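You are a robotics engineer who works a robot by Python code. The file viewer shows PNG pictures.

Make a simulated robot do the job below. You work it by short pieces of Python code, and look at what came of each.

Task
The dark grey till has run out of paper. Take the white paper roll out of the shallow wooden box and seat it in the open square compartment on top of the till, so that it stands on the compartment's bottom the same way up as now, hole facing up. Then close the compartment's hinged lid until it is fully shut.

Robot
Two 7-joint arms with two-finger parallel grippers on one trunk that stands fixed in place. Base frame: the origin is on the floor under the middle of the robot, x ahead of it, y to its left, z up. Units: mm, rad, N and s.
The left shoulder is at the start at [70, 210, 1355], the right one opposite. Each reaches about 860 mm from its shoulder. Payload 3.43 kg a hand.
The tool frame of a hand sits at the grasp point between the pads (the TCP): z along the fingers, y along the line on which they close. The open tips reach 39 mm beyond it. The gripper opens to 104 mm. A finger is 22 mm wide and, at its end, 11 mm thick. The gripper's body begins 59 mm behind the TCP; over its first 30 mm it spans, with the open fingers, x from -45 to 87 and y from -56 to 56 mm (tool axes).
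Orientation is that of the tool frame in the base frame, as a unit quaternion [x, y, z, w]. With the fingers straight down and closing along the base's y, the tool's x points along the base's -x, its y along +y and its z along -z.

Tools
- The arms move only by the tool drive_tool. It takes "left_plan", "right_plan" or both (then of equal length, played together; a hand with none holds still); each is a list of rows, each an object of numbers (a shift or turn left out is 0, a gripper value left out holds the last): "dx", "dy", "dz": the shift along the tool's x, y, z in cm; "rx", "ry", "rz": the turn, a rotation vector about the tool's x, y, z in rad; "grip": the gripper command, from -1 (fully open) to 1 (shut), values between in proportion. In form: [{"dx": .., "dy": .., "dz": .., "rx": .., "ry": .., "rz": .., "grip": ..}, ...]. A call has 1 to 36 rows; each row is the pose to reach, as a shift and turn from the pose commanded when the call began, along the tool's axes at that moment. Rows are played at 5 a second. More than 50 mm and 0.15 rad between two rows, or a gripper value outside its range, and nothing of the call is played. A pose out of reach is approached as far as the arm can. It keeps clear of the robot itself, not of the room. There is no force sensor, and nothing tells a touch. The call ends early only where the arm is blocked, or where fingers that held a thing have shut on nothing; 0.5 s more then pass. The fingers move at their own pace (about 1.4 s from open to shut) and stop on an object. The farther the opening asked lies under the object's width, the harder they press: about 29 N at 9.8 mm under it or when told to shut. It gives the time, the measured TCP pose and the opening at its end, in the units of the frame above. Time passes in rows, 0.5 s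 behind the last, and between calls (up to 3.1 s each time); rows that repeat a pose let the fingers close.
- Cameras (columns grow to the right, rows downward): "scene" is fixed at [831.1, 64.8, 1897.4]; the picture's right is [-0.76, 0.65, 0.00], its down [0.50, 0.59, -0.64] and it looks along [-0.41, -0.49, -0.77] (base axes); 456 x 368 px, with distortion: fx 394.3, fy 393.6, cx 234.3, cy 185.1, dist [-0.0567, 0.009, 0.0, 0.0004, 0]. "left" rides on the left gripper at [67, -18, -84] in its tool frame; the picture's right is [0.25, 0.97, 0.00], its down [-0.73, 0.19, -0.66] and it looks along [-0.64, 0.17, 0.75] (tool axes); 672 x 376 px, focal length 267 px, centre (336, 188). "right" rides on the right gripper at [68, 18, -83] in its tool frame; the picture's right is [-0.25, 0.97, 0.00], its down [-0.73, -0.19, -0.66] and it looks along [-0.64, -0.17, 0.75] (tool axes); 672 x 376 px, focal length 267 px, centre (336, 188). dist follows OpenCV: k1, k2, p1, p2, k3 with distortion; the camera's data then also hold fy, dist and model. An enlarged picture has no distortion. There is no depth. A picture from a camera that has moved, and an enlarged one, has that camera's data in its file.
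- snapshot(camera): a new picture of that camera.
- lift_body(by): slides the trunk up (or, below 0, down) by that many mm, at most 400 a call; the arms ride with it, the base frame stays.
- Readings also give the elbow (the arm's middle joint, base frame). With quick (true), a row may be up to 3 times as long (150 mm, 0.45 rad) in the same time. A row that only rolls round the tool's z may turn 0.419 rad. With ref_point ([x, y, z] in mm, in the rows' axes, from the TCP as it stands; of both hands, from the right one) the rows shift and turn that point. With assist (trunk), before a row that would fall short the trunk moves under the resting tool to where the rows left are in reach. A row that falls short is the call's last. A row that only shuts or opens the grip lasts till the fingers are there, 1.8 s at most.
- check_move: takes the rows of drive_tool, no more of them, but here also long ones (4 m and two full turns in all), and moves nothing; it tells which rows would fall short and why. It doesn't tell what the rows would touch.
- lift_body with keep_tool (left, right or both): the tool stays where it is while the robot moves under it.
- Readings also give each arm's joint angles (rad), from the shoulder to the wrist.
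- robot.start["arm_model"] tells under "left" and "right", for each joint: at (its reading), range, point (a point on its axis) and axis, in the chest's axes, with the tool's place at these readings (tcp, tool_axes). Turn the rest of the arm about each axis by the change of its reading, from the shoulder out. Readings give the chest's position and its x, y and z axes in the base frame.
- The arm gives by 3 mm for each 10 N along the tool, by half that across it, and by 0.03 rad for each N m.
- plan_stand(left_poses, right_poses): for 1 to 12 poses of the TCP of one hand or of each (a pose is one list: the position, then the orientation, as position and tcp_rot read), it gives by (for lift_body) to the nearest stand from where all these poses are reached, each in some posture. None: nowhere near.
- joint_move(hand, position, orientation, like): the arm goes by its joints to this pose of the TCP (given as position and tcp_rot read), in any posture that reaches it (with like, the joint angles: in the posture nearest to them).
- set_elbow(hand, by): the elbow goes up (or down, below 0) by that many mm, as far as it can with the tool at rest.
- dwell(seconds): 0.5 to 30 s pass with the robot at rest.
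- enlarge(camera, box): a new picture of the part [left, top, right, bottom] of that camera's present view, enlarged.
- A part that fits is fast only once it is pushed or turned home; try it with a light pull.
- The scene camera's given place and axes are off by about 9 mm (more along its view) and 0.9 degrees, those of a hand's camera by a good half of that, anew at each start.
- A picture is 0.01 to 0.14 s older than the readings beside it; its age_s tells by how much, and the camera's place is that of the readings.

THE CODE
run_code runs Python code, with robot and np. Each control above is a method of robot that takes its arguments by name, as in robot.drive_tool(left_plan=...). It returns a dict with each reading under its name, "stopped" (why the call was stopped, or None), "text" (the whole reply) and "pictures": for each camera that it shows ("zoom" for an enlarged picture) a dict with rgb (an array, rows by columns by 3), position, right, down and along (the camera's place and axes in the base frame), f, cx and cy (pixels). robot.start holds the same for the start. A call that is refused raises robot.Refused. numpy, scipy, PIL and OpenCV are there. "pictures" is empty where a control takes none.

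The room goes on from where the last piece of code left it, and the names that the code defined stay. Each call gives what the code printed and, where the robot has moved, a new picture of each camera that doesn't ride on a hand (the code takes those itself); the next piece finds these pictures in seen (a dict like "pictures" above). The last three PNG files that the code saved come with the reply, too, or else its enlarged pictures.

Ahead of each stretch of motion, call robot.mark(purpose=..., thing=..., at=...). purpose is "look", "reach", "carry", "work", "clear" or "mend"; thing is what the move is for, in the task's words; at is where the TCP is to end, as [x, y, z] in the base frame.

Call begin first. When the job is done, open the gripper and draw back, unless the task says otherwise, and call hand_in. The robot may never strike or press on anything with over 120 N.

Request:
begin()

```text
The code runs in /workdir/runs/start0.
time_s: 0.0
left_position: [376.2, -43.6, 1391.0]
left_tcp_rot: [0.0, 1.0, 0.001, -0.001]
left_finger_gap: 104.0
left_joint angles: [2.88, -0.065, -2.276, 1.785, -0.363, 1.11, -2.611]
left_elbow: [178.7, 165.3, 1689.8]
right_position: [308.3, -413.8, 1347.9]
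right_tcp_rot: [-0.001, 1.0, 0.001, 0.0]
right_finger_gap: 103.6
right_joint angles: [0.152, 2.4, 0.117, 2.131, -1.276, 0.829, 2.246]
right_elbow: [61.3, -448.0, 1620.7]
trunk travel left (down, up): [-850.0, 90.0]
chest position: [2.3, -2.5, 1355.2]
chest axes: [[1.0, 0.0, -0.0022], [0.0, 1.0, 0.0019], [0.0022, -0.0019, 1.0]]
at 0 s; pictures: scene
```

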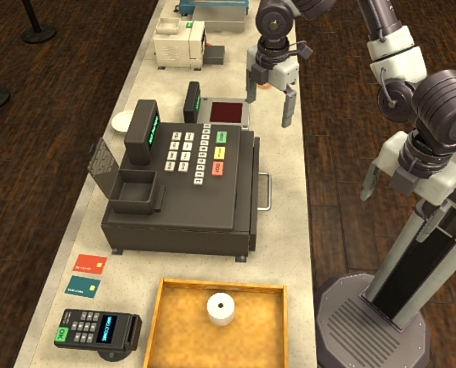

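```python
import numpy as np, cv2
from PIL import Image
print(robot.start.keys())
print({k:v for k,v in robot.start['pictures']['scene'].items() if k!='rgb'})
print(robot.start['arm_model'])
z1=robot.enlarge(camera='scene',box=[76,120,186,230])
print(z1['text'])
z2=robot.enlarge(camera='scene',box=[180,270,260,340])
sl=robot.snapshot(camera='left')
print(sl['text'])
Image.fromarray(z1['pictures']['zoom']['rgb']).save('a.png')
Image.fromarray(z2['pictures']['zoom']['rgb']).save('b.png')
Image.fromarray(sl['pictures']['left']['rgb']).save('c.png')
for z in (z1,z2): print({k:v for k,v in z['pictures']['zoom'].items() if k!='rgb'}, z['pictures']['zoom']['rgb'].shape)
```

```text
dict_keys(['stopped', 'text', 'time_s', 'left_position', 'left_tcp_rot', 'left_finger_gap', 'left_joint angles', 'left_elbow', 'right_position', 'right_tcp_rot', 'right_finger_gap', 'right_joint angles', 'right_elbow', 'trunk travel left (down, up)', 'chest position', 'chest axes', 'pictures', 'arm_model'])
{'position': array([ 831.1,   64.8, 1897.4]), 'right': array([-0.7642,  0.645 ,  0.    ]), 'down': array([ 0.4973,  0.5891, -0.6369]), 'along': array([-0.4108, -0.4867, -0.7709]), 'f': 394.3, 'cx': 234.3, 'cy': 185.1, 'fy': 393.6, 'dist': array([-0.0567,  0.009 ,  0.    ,  0.0004,  0.    ]), 'model': 'radial', 'age_s': 0.098}
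{'left': {'at': [2.87944, -0.06388, -2.27556, 1.78512, -0.36216, 1.10985, -2.61171], 'range': [[-1.15192, 2.96706], [-0.40143, 2.56563], [-2.56563, 2.56563], [0.03491, 2.51327], [-1.46608, 1.46608], [-2.00713, 2.00713], [-3.00197, 3.00197]], 'point': [[67.1, 141.4, 0.1], [67.1, 212.1, 0.0], [94.4, 205.5, 102.7], [176.7, 167.1, 336.1], [309.9, -2.6, 271.3], [368.6, -36.9, 237.9], [368.7, -37.1, 182.9]], 'axis': [[0.0, -1.0, 0.0019], [-0.9664, 0.0005, 0.257], [-0.2565, 0.0619, -0.9646], [0.7468, 0.6463, -0.1571], [-0.3812, 0.2223, -0.8974], [0.5052, 0.863, -0.0008], [-0.0031, 0.0027, 1.0]], 'slides': [False, False, False, False, False, False, False], 'tcp': [369.2, -37.4, 38.4], 'tool_axes': [[-1.0, -0.0002, -0.0031], [-0.0002, 1.0, -0.0027], [0.0031, -0.0027, -1.0]]}, 'right': {'at': [0.15132, 2.39965, 0.11641, 2.13157, -1.27566, 0.82833, 2.24711], 'range': [[-1.15192, 2.96706], [-0.40143, 2.56563], [-2.56563, 2.56563], [0.03491, 2.51327], [-1.46608, 1.46608], [-2.00713, 2.00713], [-3.00197, 3.00197]], 'point': [[67.1, -136.2, 0.6], [67.1, -206.9, 0.8], [55.1, -278.8, 78.5], [56.4, -443.8, 266.9], [265.7, -363.4, 246.0], [300.9, -407.1, 195.1], [301.1, -407.2, 140.1]], 'axis': [[0.0, -1.0, 0.0019], [-0.9882, -0.0003, -0.153], [-0.1128, -0.6743, 0.7298], [-0.2174, 0.7334, 0.6441], [0.4202, -0.5253, 0.7399], [0.7797, 0.6262, 0.0018], [0.0043, -0.0025, -1.0]], 'slides': [False, False, False, False, False, False, False], 'tcp': [301.7, -407.6, -4.4], 'tool_axes': [[-1.0, -0.0004, -0.0043], [-0.0004, 1.0, -0.0025], [0.0043, -0.0025, -1.0]]}}
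3.34 times; it has an f, cx and cy of its own
taken
{'position': array([ 831.1,   64.8, 1897.4]), 'right': array([-0.7642,  0.645 ,  0.    ]), 'down': array([ 0.4973,  0.5891, -0.6369]), 'along': array([-0.4108, -0.4867, -0.7709]), 'f': 1318.7, 'cx': 576.6, 'cy': 220.5, 'age_s': 0.098} (373, 456, 3)
{'position': array([ 831.1,   64.8, 1897.4]), 'right': array([-0.7642,  0.645 ,  0.    ]), 'down': array([ 0.4973,  0.5891, -0.6369]), 'along': array([-0.4108, -0.4867, -0.7709]), 'f': 2056.1, 'cx': 303.4, 'cy': -444.7, 'age_s': 0.098} (373, 456, 3)
at 0 s; pictures: a.png, b.png, c.png
```

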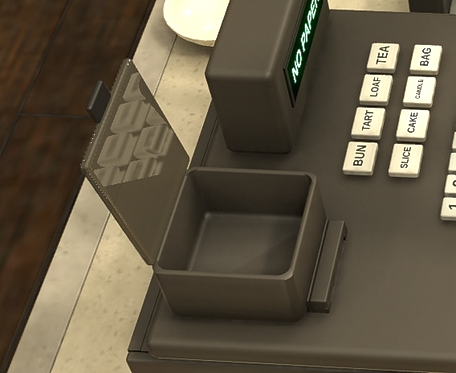

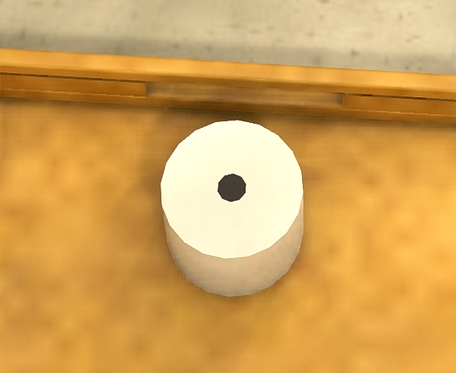

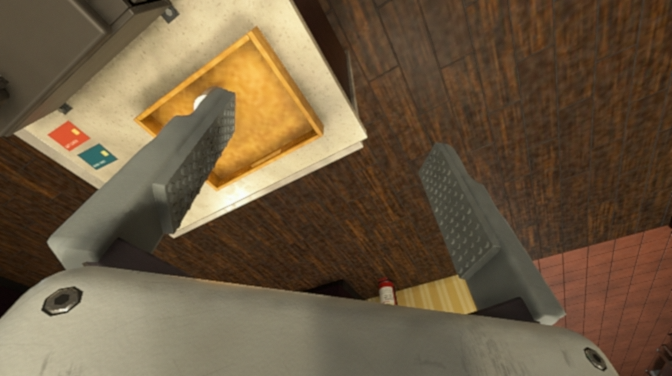

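```python
sr=robot.snapshot(camera='right')
ss=robot.snapshot(camera='scene')
L0=sl['pictures']['left'];R0=sr['pictures']['right'];S0=ss['pictures']['scene']
def info(p): return {k:v for k,v in p.items() if k!='rgb'}
print(info(L0));print(info(R0))
def save(p,name,s=1):
    im=Image.fromarray(p['rgb'] if isinstance(p,dict) else p)
    if s!=1: im=im.resize((int(im.width*s),int(im.height*s)),Image.BICUBIC)
    im.save(name)
save(R0,'a.png',2);save(L0,'b.png',2);save(S0,'c.png',3)
```

```text
{'position': array([ 307.8,  -61.6, 1475.9]), 'right': array([-0.2526,  0.9675,  0.0013]), 'down': array([0.7311, 0.19  , 0.6552]), 'along': array([ 0.6338,  0.1664, -0.7554]), 'f': 266.7, 'cx': 336.0, 'cy': 188.0, 'age_s': 0.027}
{'position': array([ 240.3, -396.2, 1431. ]), 'right': array([0.2543, 0.9671, 0.0021]), 'down': array([ 0.7284, -0.193 ,  0.6573]), 'along': array([ 0.6361, -0.1656, -0.7536]), 'f': 266.7, 'cx': 336.0, 'cy': 188.0, 'age_s': 0.033}
at 0 s; pictures: a.png, b.png, c.png
```

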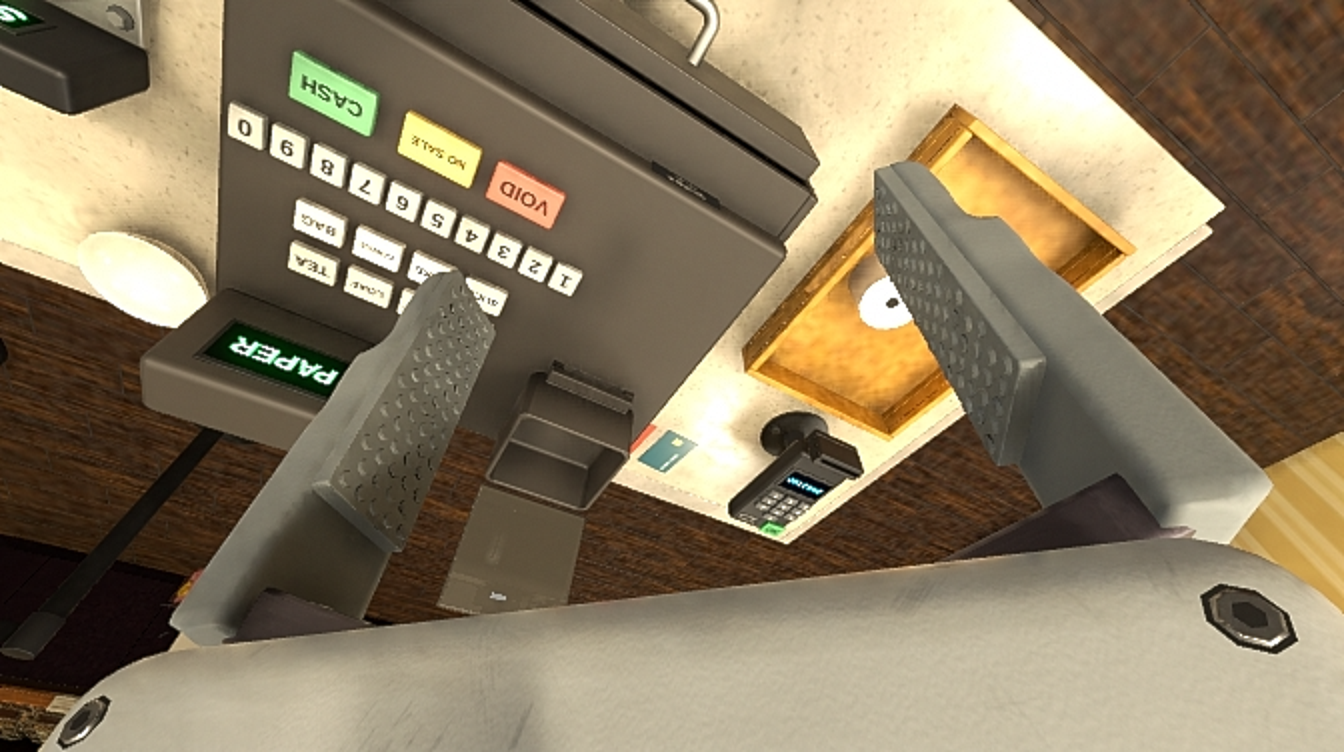

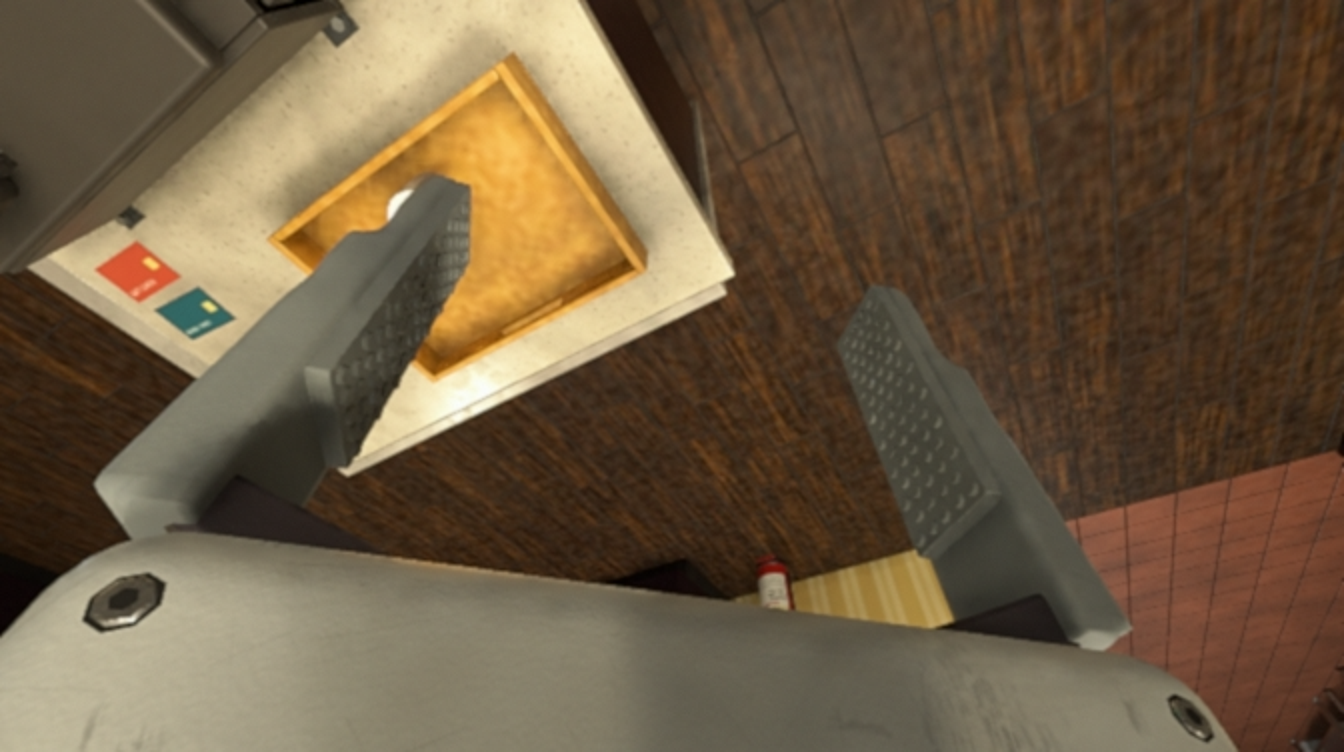

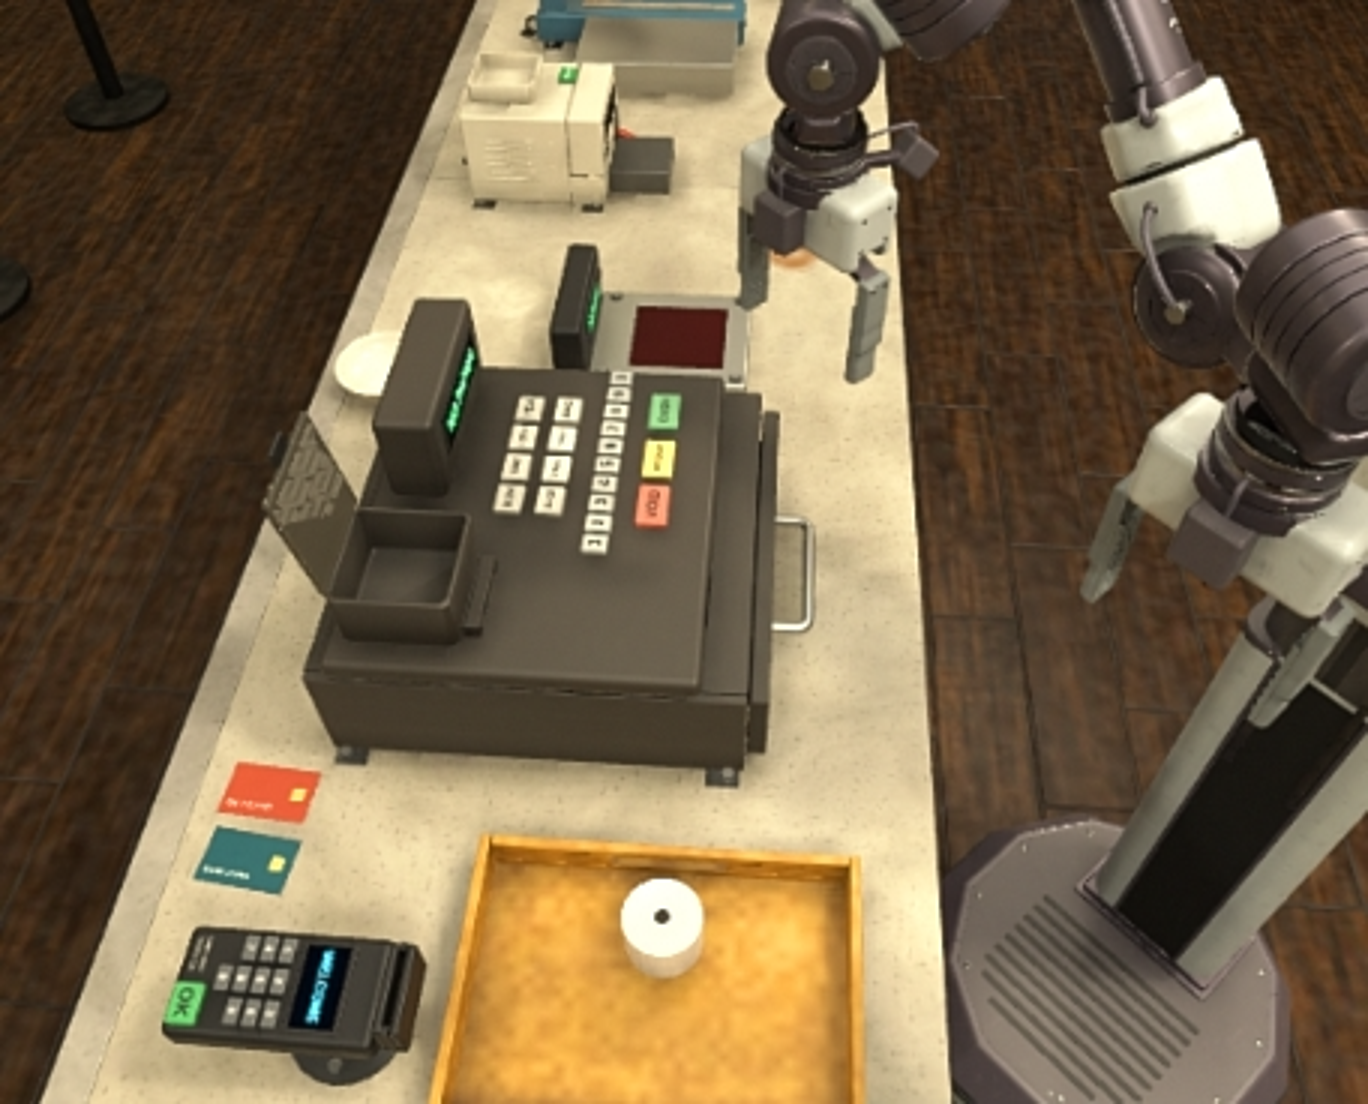

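```python
Z1=z1['pictures']['zoom'];Z2=z2['pictures']['zoom']
Z3=robot.enlarge(camera='right',box=[205,165,345,315])['pictures']['zoom']
Z4=robot.enlarge(camera='right',box=[360,90,520,230])['pictures']['zoom']
print(info(Z3),Z3['rgb'].shape,info(Z4))
def grid(p,name,s=2,step=50):
    im=cv2.resize(np.ascontiguousarray(p['rgb']),None,fx=s,fy=s,interpolation=cv2.INTER_CUBIC)
    Image.fromarray(im).save(name)
grid(Z3,'a.png',2);grid(Z4,'b.png',2);grid(Z1,'c.png',3)
```

```text
{'position': array([ 240.3, -396.2, 1431. ]), 'right': array([0.2543, 0.9671, 0.0021]), 'down': array([ 0.7284, -0.193 ,  0.6573]), 'along': array([ 0.6361, -0.1656, -0.7536]), 'f': 668.5, 'cx': 488.9, 'cy': 57.7, 'age_s': 0.033} (376, 672, 3) {'position': array([ 240.3, -396.2, 1431. ]), 'right': array([0.2543, 0.9671, 0.0021]), 'down': array([ 0.7284, -0.193 ,  0.6573]), 'along': array([ 0.6361, -0.1656, -0.7536]), 'f': 716.3, 'cx': 56.7, 'cy': 263.2, 'age_s': 0.033}
at 0 s; pictures: a.png, b.png, c.png
```

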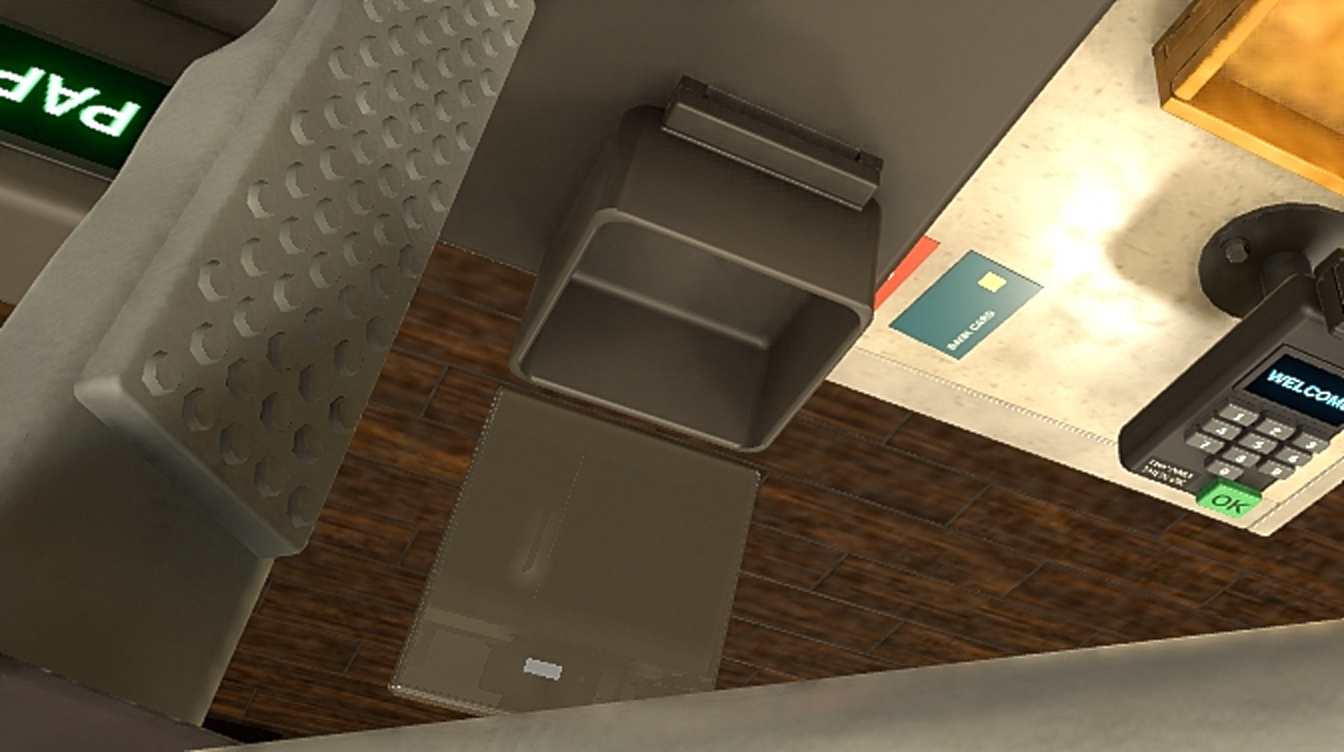

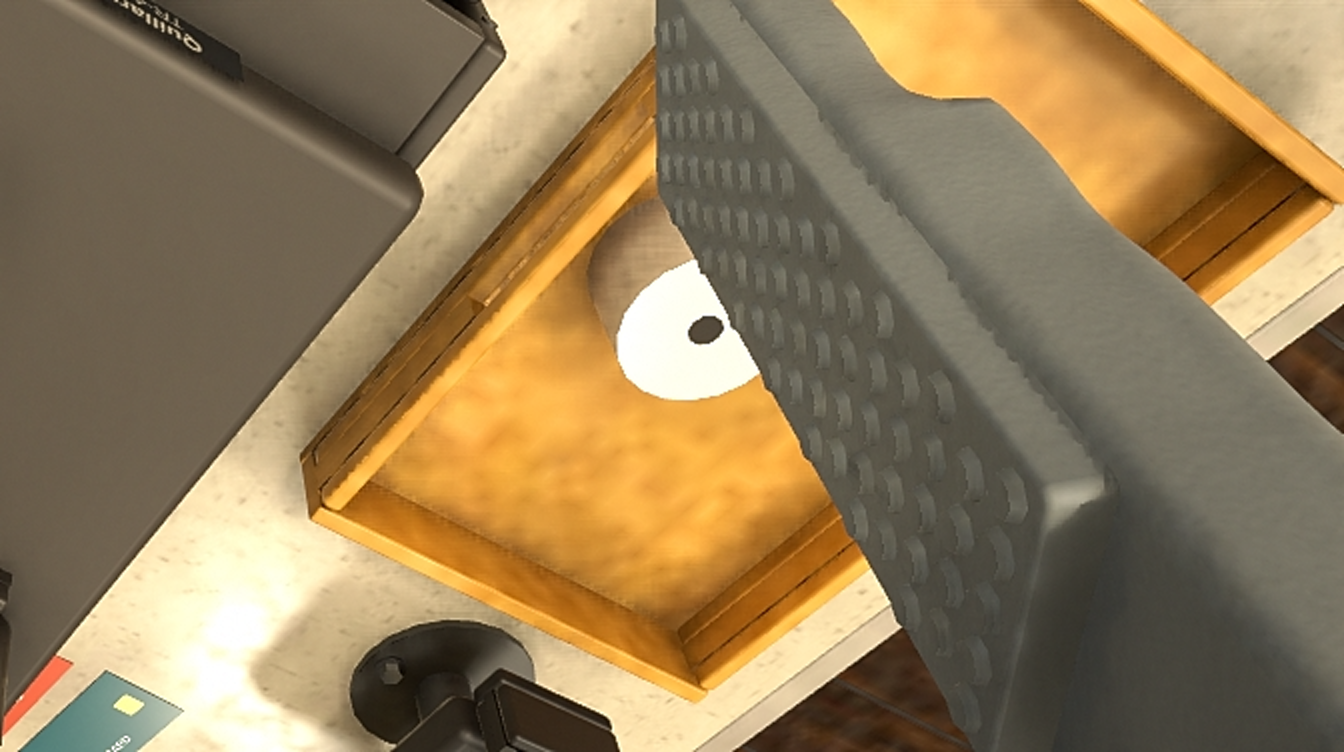

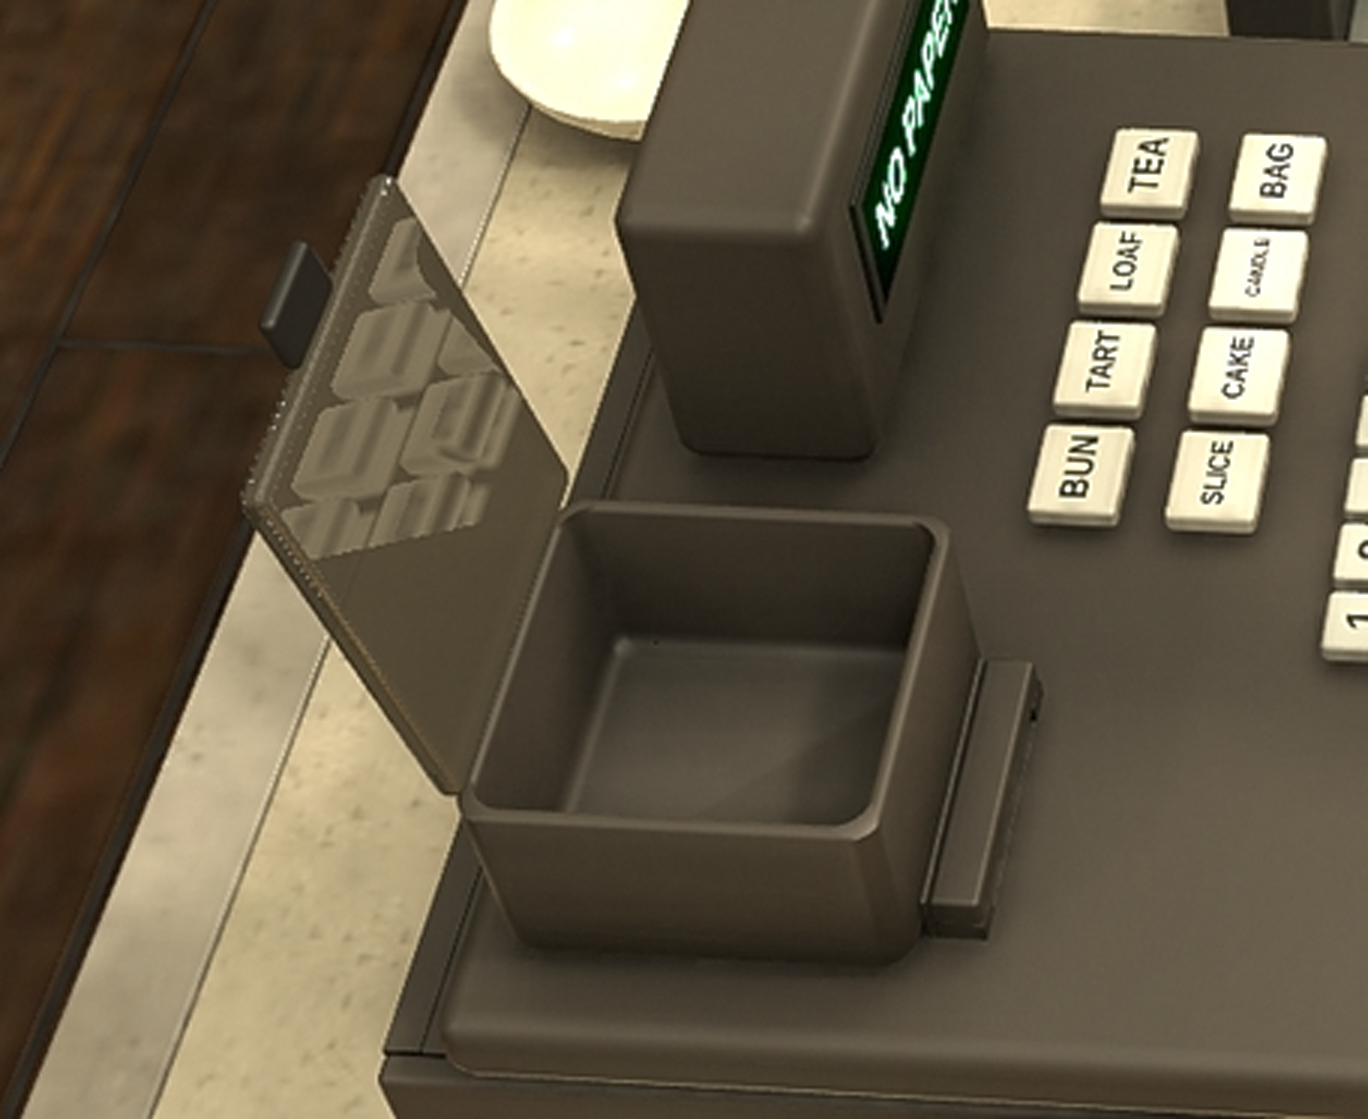

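```python
np.set_printoptions(precision=3,suppress=True,linewidth=150)
def ray(p,u,v):
    x=(u-p['cx'])/p['f'];y=(v-p['cy'])/p.get('fy',p['f'])
    if 'dist' in p and p['dist'] is not None:
        K=np.array([[p['f'],0,p['cx']],[0,p.get('fy',p['f']),p['cy']],[0,0,1]])
        x,y=cv2.undistortPoints(np.array([[[u,v]]],float),K,np.array(p['dist']))[0,0]
    d=p['along']+x*p['right']+y*p['down']
    return np.array(p['position'],float),d/np.linalg.norm(d)
def tri(*obs):
    A=np.zeros((3,3));b=np.zeros(3);rs=[]
    for p,u,v in obs:
        o,d=ray(p,u,v);M=np.eye(3)-np.outer(d,d);A+=M;b+=M@o;rs.append((o,M))
    X=np.linalg.solve(A,b)
    return X,[round(float(np.linalg.norm(M@(X-o))),1) for o,M in rs]
def onz(p,u,v,z):
    o,d=ray(p,u,v);return o+d*(z-o[2])/d[2]
def proj(p,X):
    X=np.array(X,float)-p['position'];z=X@p['along'];x=X@p['right']/z;y=X@p['down']/z
    if 'dist' in p:
        k1,k2,p1,p2,k3=p['dist'];r2=x*x+y*y;c=1+k1*r2+k2*r2*r2
        x,y=x*c+2*p1*x*y+p2*(r2+2*x*x),y*c+p1*(r2+2*y*y)+2*p2*x*y
    return np.stack([p['cx']+p['f']*x,p['cy']+p.get('fy',p['f'])*y],-1)
pts={'BR':((568,498),(506,377)),'FR':((953,515),(600,200)),'FL':((873,843),(879,310)),'BL':((455,815),(762,458)),
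'lidTR':((388,175),(390,692)),'lidBR':((568,475),(500,388)),'lidBL':((455,795),(762,472)),'floorBR':((620,645),(560,272))}
for k,(a,b) in pts.items():
    print(k,*tri((Z1,a[0]/3,a[1]/3),(Z3,b[0]/2,b[1]/2)))
print('roll',*tri((Z2,231.5,187.5),(Z4,705.5/2,330/2)))
# box corners
print('box far-right',*tri((S0,482/3,836/3),(Z4,312/2,518/2),(L0,268/2,238/2)))
print('box near-right',*tri((S0,860/3,857/3),(L0,513/2,54/2)))
print('box near-left',*tri((R0,1137/2,250/2),(L0,647/2,270/2)))
print('box far-left',*tri((R0,889/2,440/2),(L0,436/2,380/2)))
print('green card chip',*tri((S0,277/3,863/3),(Z3,992/2,282/2),(L0,209/2,306/2)))
print('green card chip RL',*tri((Z3,992/2,282/2),(L0,209/2,306/2)))
print('green card chip SR',*tri((S0,277/3,863/3),(Z3,992/2,282/2)))
print('green card chip SL',*tri((S0,277/3,863/3),(L0,209/2,306/2)))
print('counter corner',*tri((R0,1224/2,206/2),(L0,735/2,273/2)))
for n,a,b in [('void',(653,505),(525,196)),('cash',(665,411),(333,96)),('1',(595,542),(563,280)),('0',(622,378),(245,128)),('tea',(531,407),(312,265))]:
    print(n,*tri((S0,a[0]/3,a[1]/3),(R0,b[0]/2,b[1]/2)))
```

```text
BR [ 608.661 -687.763 1096.748] [0.5, 0.5]
FR [ 531.277 -613.6   1093.933] [3.5, 3.5]
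FL [ 608.53  -532.461 1097.259] [1.7, 1.7]
BL [ 685.257 -608.248 1098.494] [1.1, 1.1]
lidTR [ 621.486 -701.907 1216.134] [1.0, 1.0]
lidBR [ 606.596 -687.564 1104.134] [0.9, 0.9]
lidBL [ 683.695 -606.705 1106.834] [1.2, 1.2]
floorBR [ 610.139 -679.678 1041.821] [1.4, 1.4]
roll [ 604.215 -251.877  955.644] [3.4, 3.4]
box far-right [ 676.145 -418.069  938.809] [2.1, 2.6, 0.6]
box near-right [ 434.769 -182.225  935.769] [9.4, 9.4]
box near-left [605.032 -11.99  949.099] [0.3, 0.3]
box far-left [ 843.154 -247.102  940.117] [0.3, 0.3]
green card chip [ 829.129 -541.875  892.404] [0.6, 2.9, 2.9]
green card chip RL [ 825.665 -540.275  895.689] [2.7, 2.7]
green card chip SR [ 829.364 -541.931  889.541] [1.2, 1.2]
green card chip SL [ 829.399 -541.371  895.117] [1.3, 1.3]
counter corner [608.037  97.153 902.442] [0.7, 0.7]
void [ 370.731 -548.344 1042.028] [5.9, 5.9]
cash [ 275.347 -648.021 1035.083] [6.5, 6.5]
1 [ 443.558 -546.458 1044.465] [4.7, 4.7]
0 [ 276.603 -723.212 1031.068] [5.2, 5.2]
tea [ 380.348 -746.863 1035.294] [4.1, 4.1]
at 0 s; pictures: none, as the robot has not moved
```

```python
Z5=robot.enlarge(camera='scene',box=[230,45,320,135])['pictures']['zoom']
Z6=robot.enlarge(camera='scene',box=[346,140,456,250])['pictures']['zoom']
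grid(Z5,'a.png',3);grid(Z6,'b.png',3);grid(Z2,'c.png',3)
```

```text
at 0 s; pictures: a.png, b.png, c.png
```

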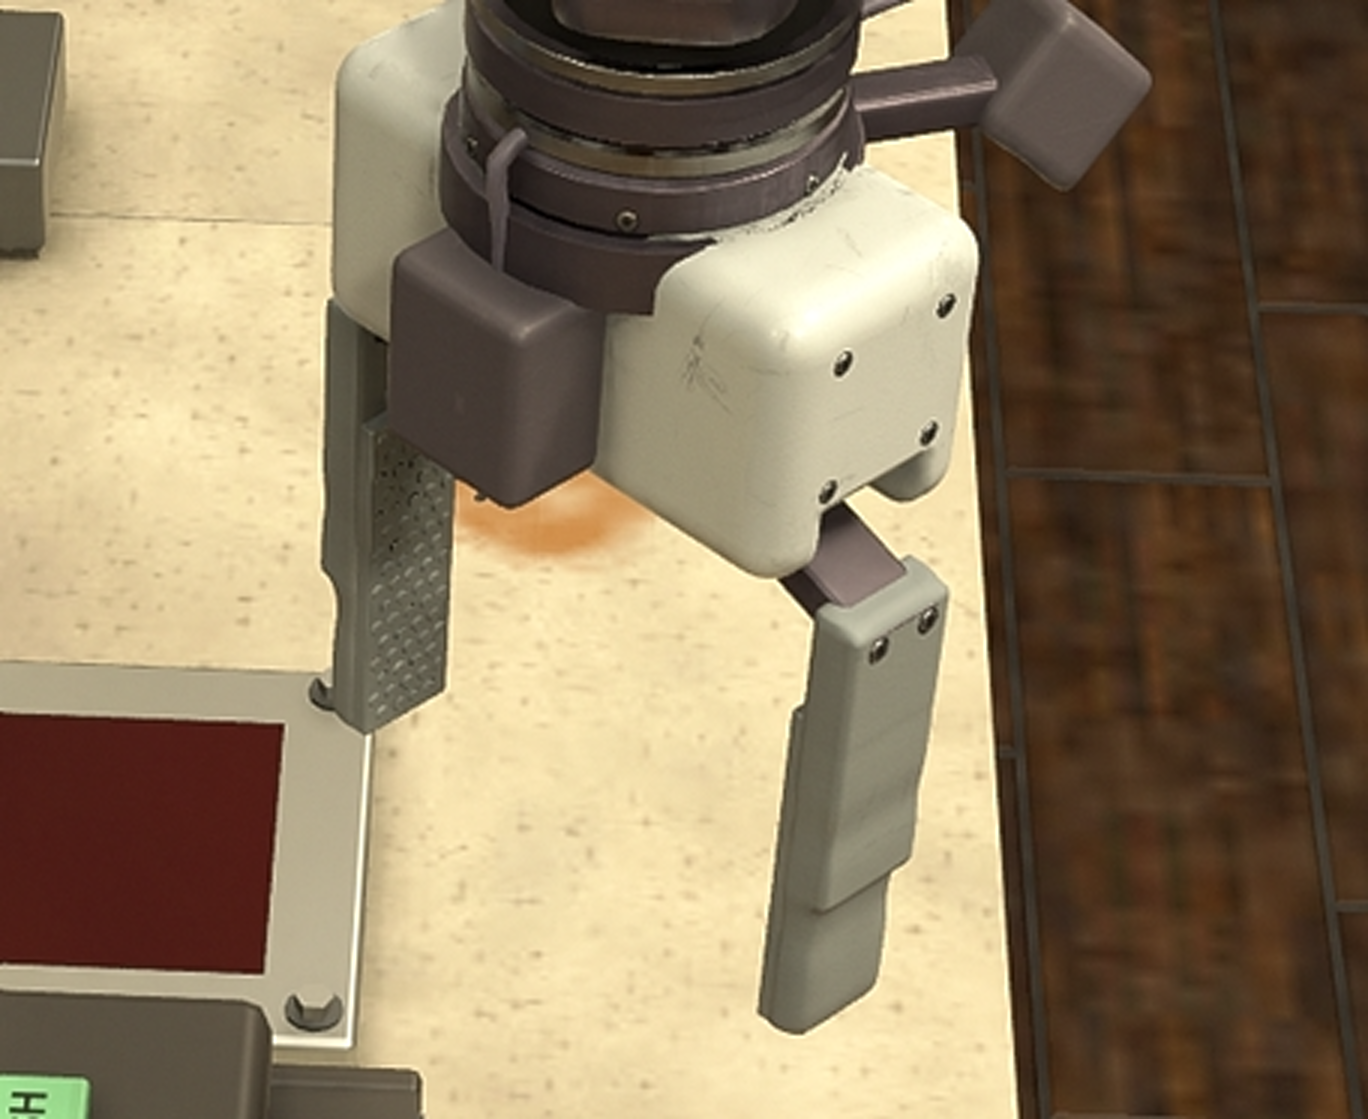

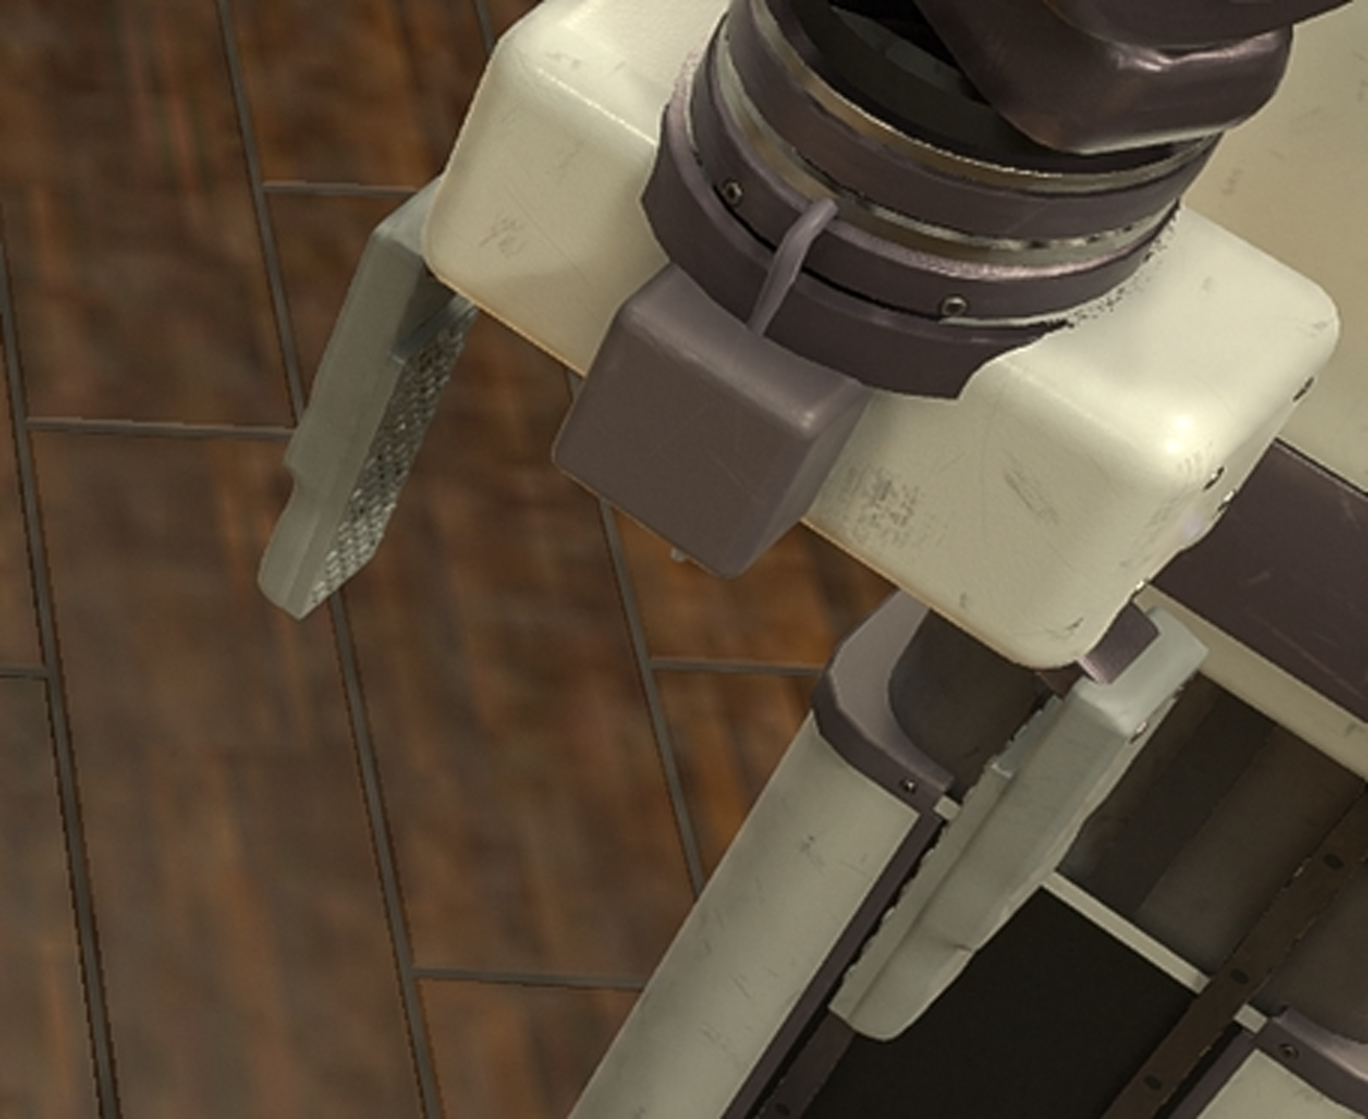

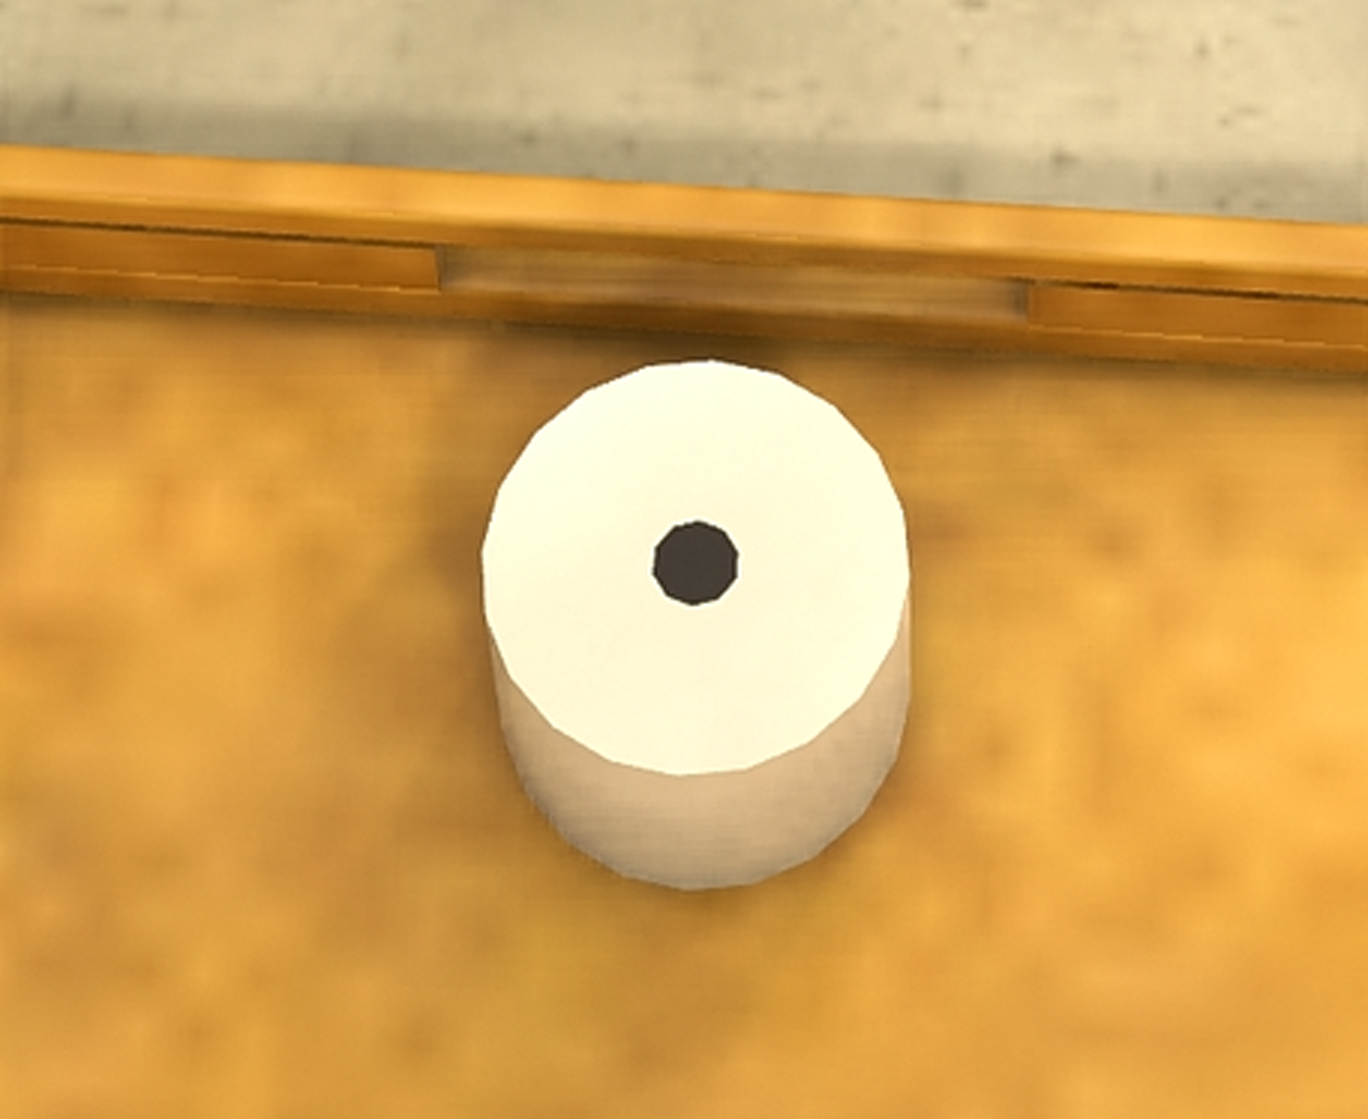

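```python
from scipy.spatial.transform import Rotation as Rot, Slerp
from scipy.optimize import least_squares
st=robot.start
top=onz(Z2,695.5/3,563/3,955.6)
print(top,np.linalg.norm(onz(Z2,482/3,560/3,955.6)-onz(Z2,910/3,570/3,955.6)))
pt=onz(Z2,690/3,775/3,955.6)
for z in (910,905,900,895,890): print(z,proj(Z2,[pt[0],pt[1],z])*3)
def Rtool(yaw,tilt,side=0):
    # yaw: heading (deg) in which the fingers lean / the hand's -x points; tilt: lean of the fingers toward that heading
    return Rot.from_euler('z',yaw,degrees=True)*Rot.from_euler('x',side,degrees=True)*Rot.from_euler('y',-tilt,degrees=True)*Rot.from_quat([0,1,0,0])
print(Rtool(0,30).as_matrix())
for yaw in (0,-20,-45,-90):
  for tilt in (0,10,15,20,25,30):
    R=Rtool(yaw,tilt)
    ps=[list(np.array(g)-R.apply([0,0,30]))+list(R.as_quat()) for g in ([604,-252,942],[608,-610,1080],[608,-610,1170])]
    r=robot.plan_stand(right_poses=ps)
    print(yaw,tilt,r['text'])
```

```text
[ 605.823 -254.694  955.6  ] 67.6362082726562
910 [697.747 881.363]
905 [698.573 892.562]
900 [699.393 903.674]
895 [700.206 914.7  ]
890 [701.013 925.641]
[[-0.866  0.     0.5  ]
 [ 0.     1.     0.   ]
 [-0.5    0.    -0.866]]
0 0 by: None
0 10 by: None
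0 15 by: None
0 20 by: 0.0
0 25 by: 0.0
0 30 by: 0.0
-20 0 by: None
-20 10 by: None
-20 15 by: 0.0
-20 20 by: 0.0
-20 25 by: 0.0
-20 30 by: 0.0
-45 0 by: None
-45 10 by: None
-45 15 by: 0.0
-45 20 by: 0.0
-45 25 by: 0.0
-45 30 by: 0.0
-90 0 by: None
-90 10 by: None
-90 15 by: None
-90 20 by: None
-90 25 by: 0.0
-90 30 by: 0.0
at 0 s; pictures: scene
```

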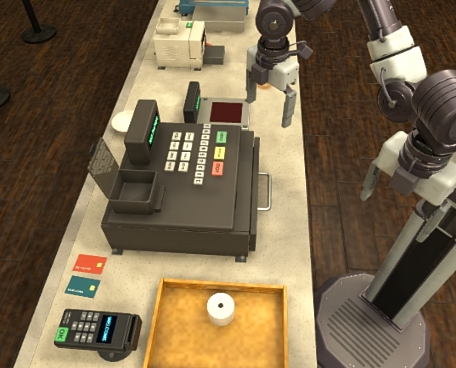

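```python
import time
def mosaic(cam,box,n,m):
    l,t,r,b=box;tiles=[]
    for i in range(n):
        for j in range(m):
            bx=[l+(r-l)*i/n-2,t+(b-t)*j/m-2,l+(r-l)*(i+1)/n+2,t+(b-t)*(j+1)/m+2]
            W,H=(456,368) if cam=='scene' else (672,376)
            bx=[int(max(0,bx[0])),int(max(0,bx[1])),int(min(W,bx[2])),int(min(H,bx[3]))]
            tiles.append(robot.enlarge(camera=cam,box=bx)['pictures']['zoom'])
    f=float(np.median([p['f'] for p in tiles]))
    x0=min(-p['cx']/p['f'] for p in tiles);x1=max((p['rgb'].shape[1]-p['cx'])/p['f'] for p in tiles)
    y0=min(-p['cy']/p['f'] for p in tiles);y1=max((p['rgb'].shape[0]-p['cy'])/p['f'] for p in tiles)
    W=int((x1-x0)*f);H=int((y1-y0)*f);cx=-x0*f;cy=-y0*f
    acc=np.zeros((H,W,3),np.float32);ws=np.zeros((H,W),np.float32)
    for p in tiles:
        s=f/p['f']
        M=np.array([[s,0,cx-s*p['cx']+0.5*s-0.5],[0,s,cy-s*p['cy']+0.5*s-0.5]])
        w=np.zeros(p['rgb'].shape[:2],np.float32);w[2:-2,2:-2]=1
        w=cv2.warpAffine(w,M,(W,H));acc+=cv2.warpAffine(p['rgb'].astype(np.float32),M,(W,H),flags=cv2.INTER_CUBIC)*w[...,None];ws+=w
    q=dict(tiles[0]);q.update(rgb=np.clip(acc/np.maximum(ws,1e-6)[...,None],0,255).astype(np.uint8),f=f,cx=cx,cy=cy,cam=cam)
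    return q
t=time.time()
MS0=mosaic('scene',[50,40,456,368],5,5)
MR0=mosaic('right',[60,0,640,330],4,4)
ML0=mosaic('left',[0,0,520,290],3,3)
print(time.time()-t, MS0['rgb'].shape, MR0['rgb'].shape, ML0['rgb'].shape)
save(MS0,'a.png');save(MR0,'b.png');save(ML0,'c.png')
```

```text
50.144068479537964 (1779, 2194, 3) (1443, 2566, 3) (1087, 1948, 3)
at 0 s; pictures: c.png
```

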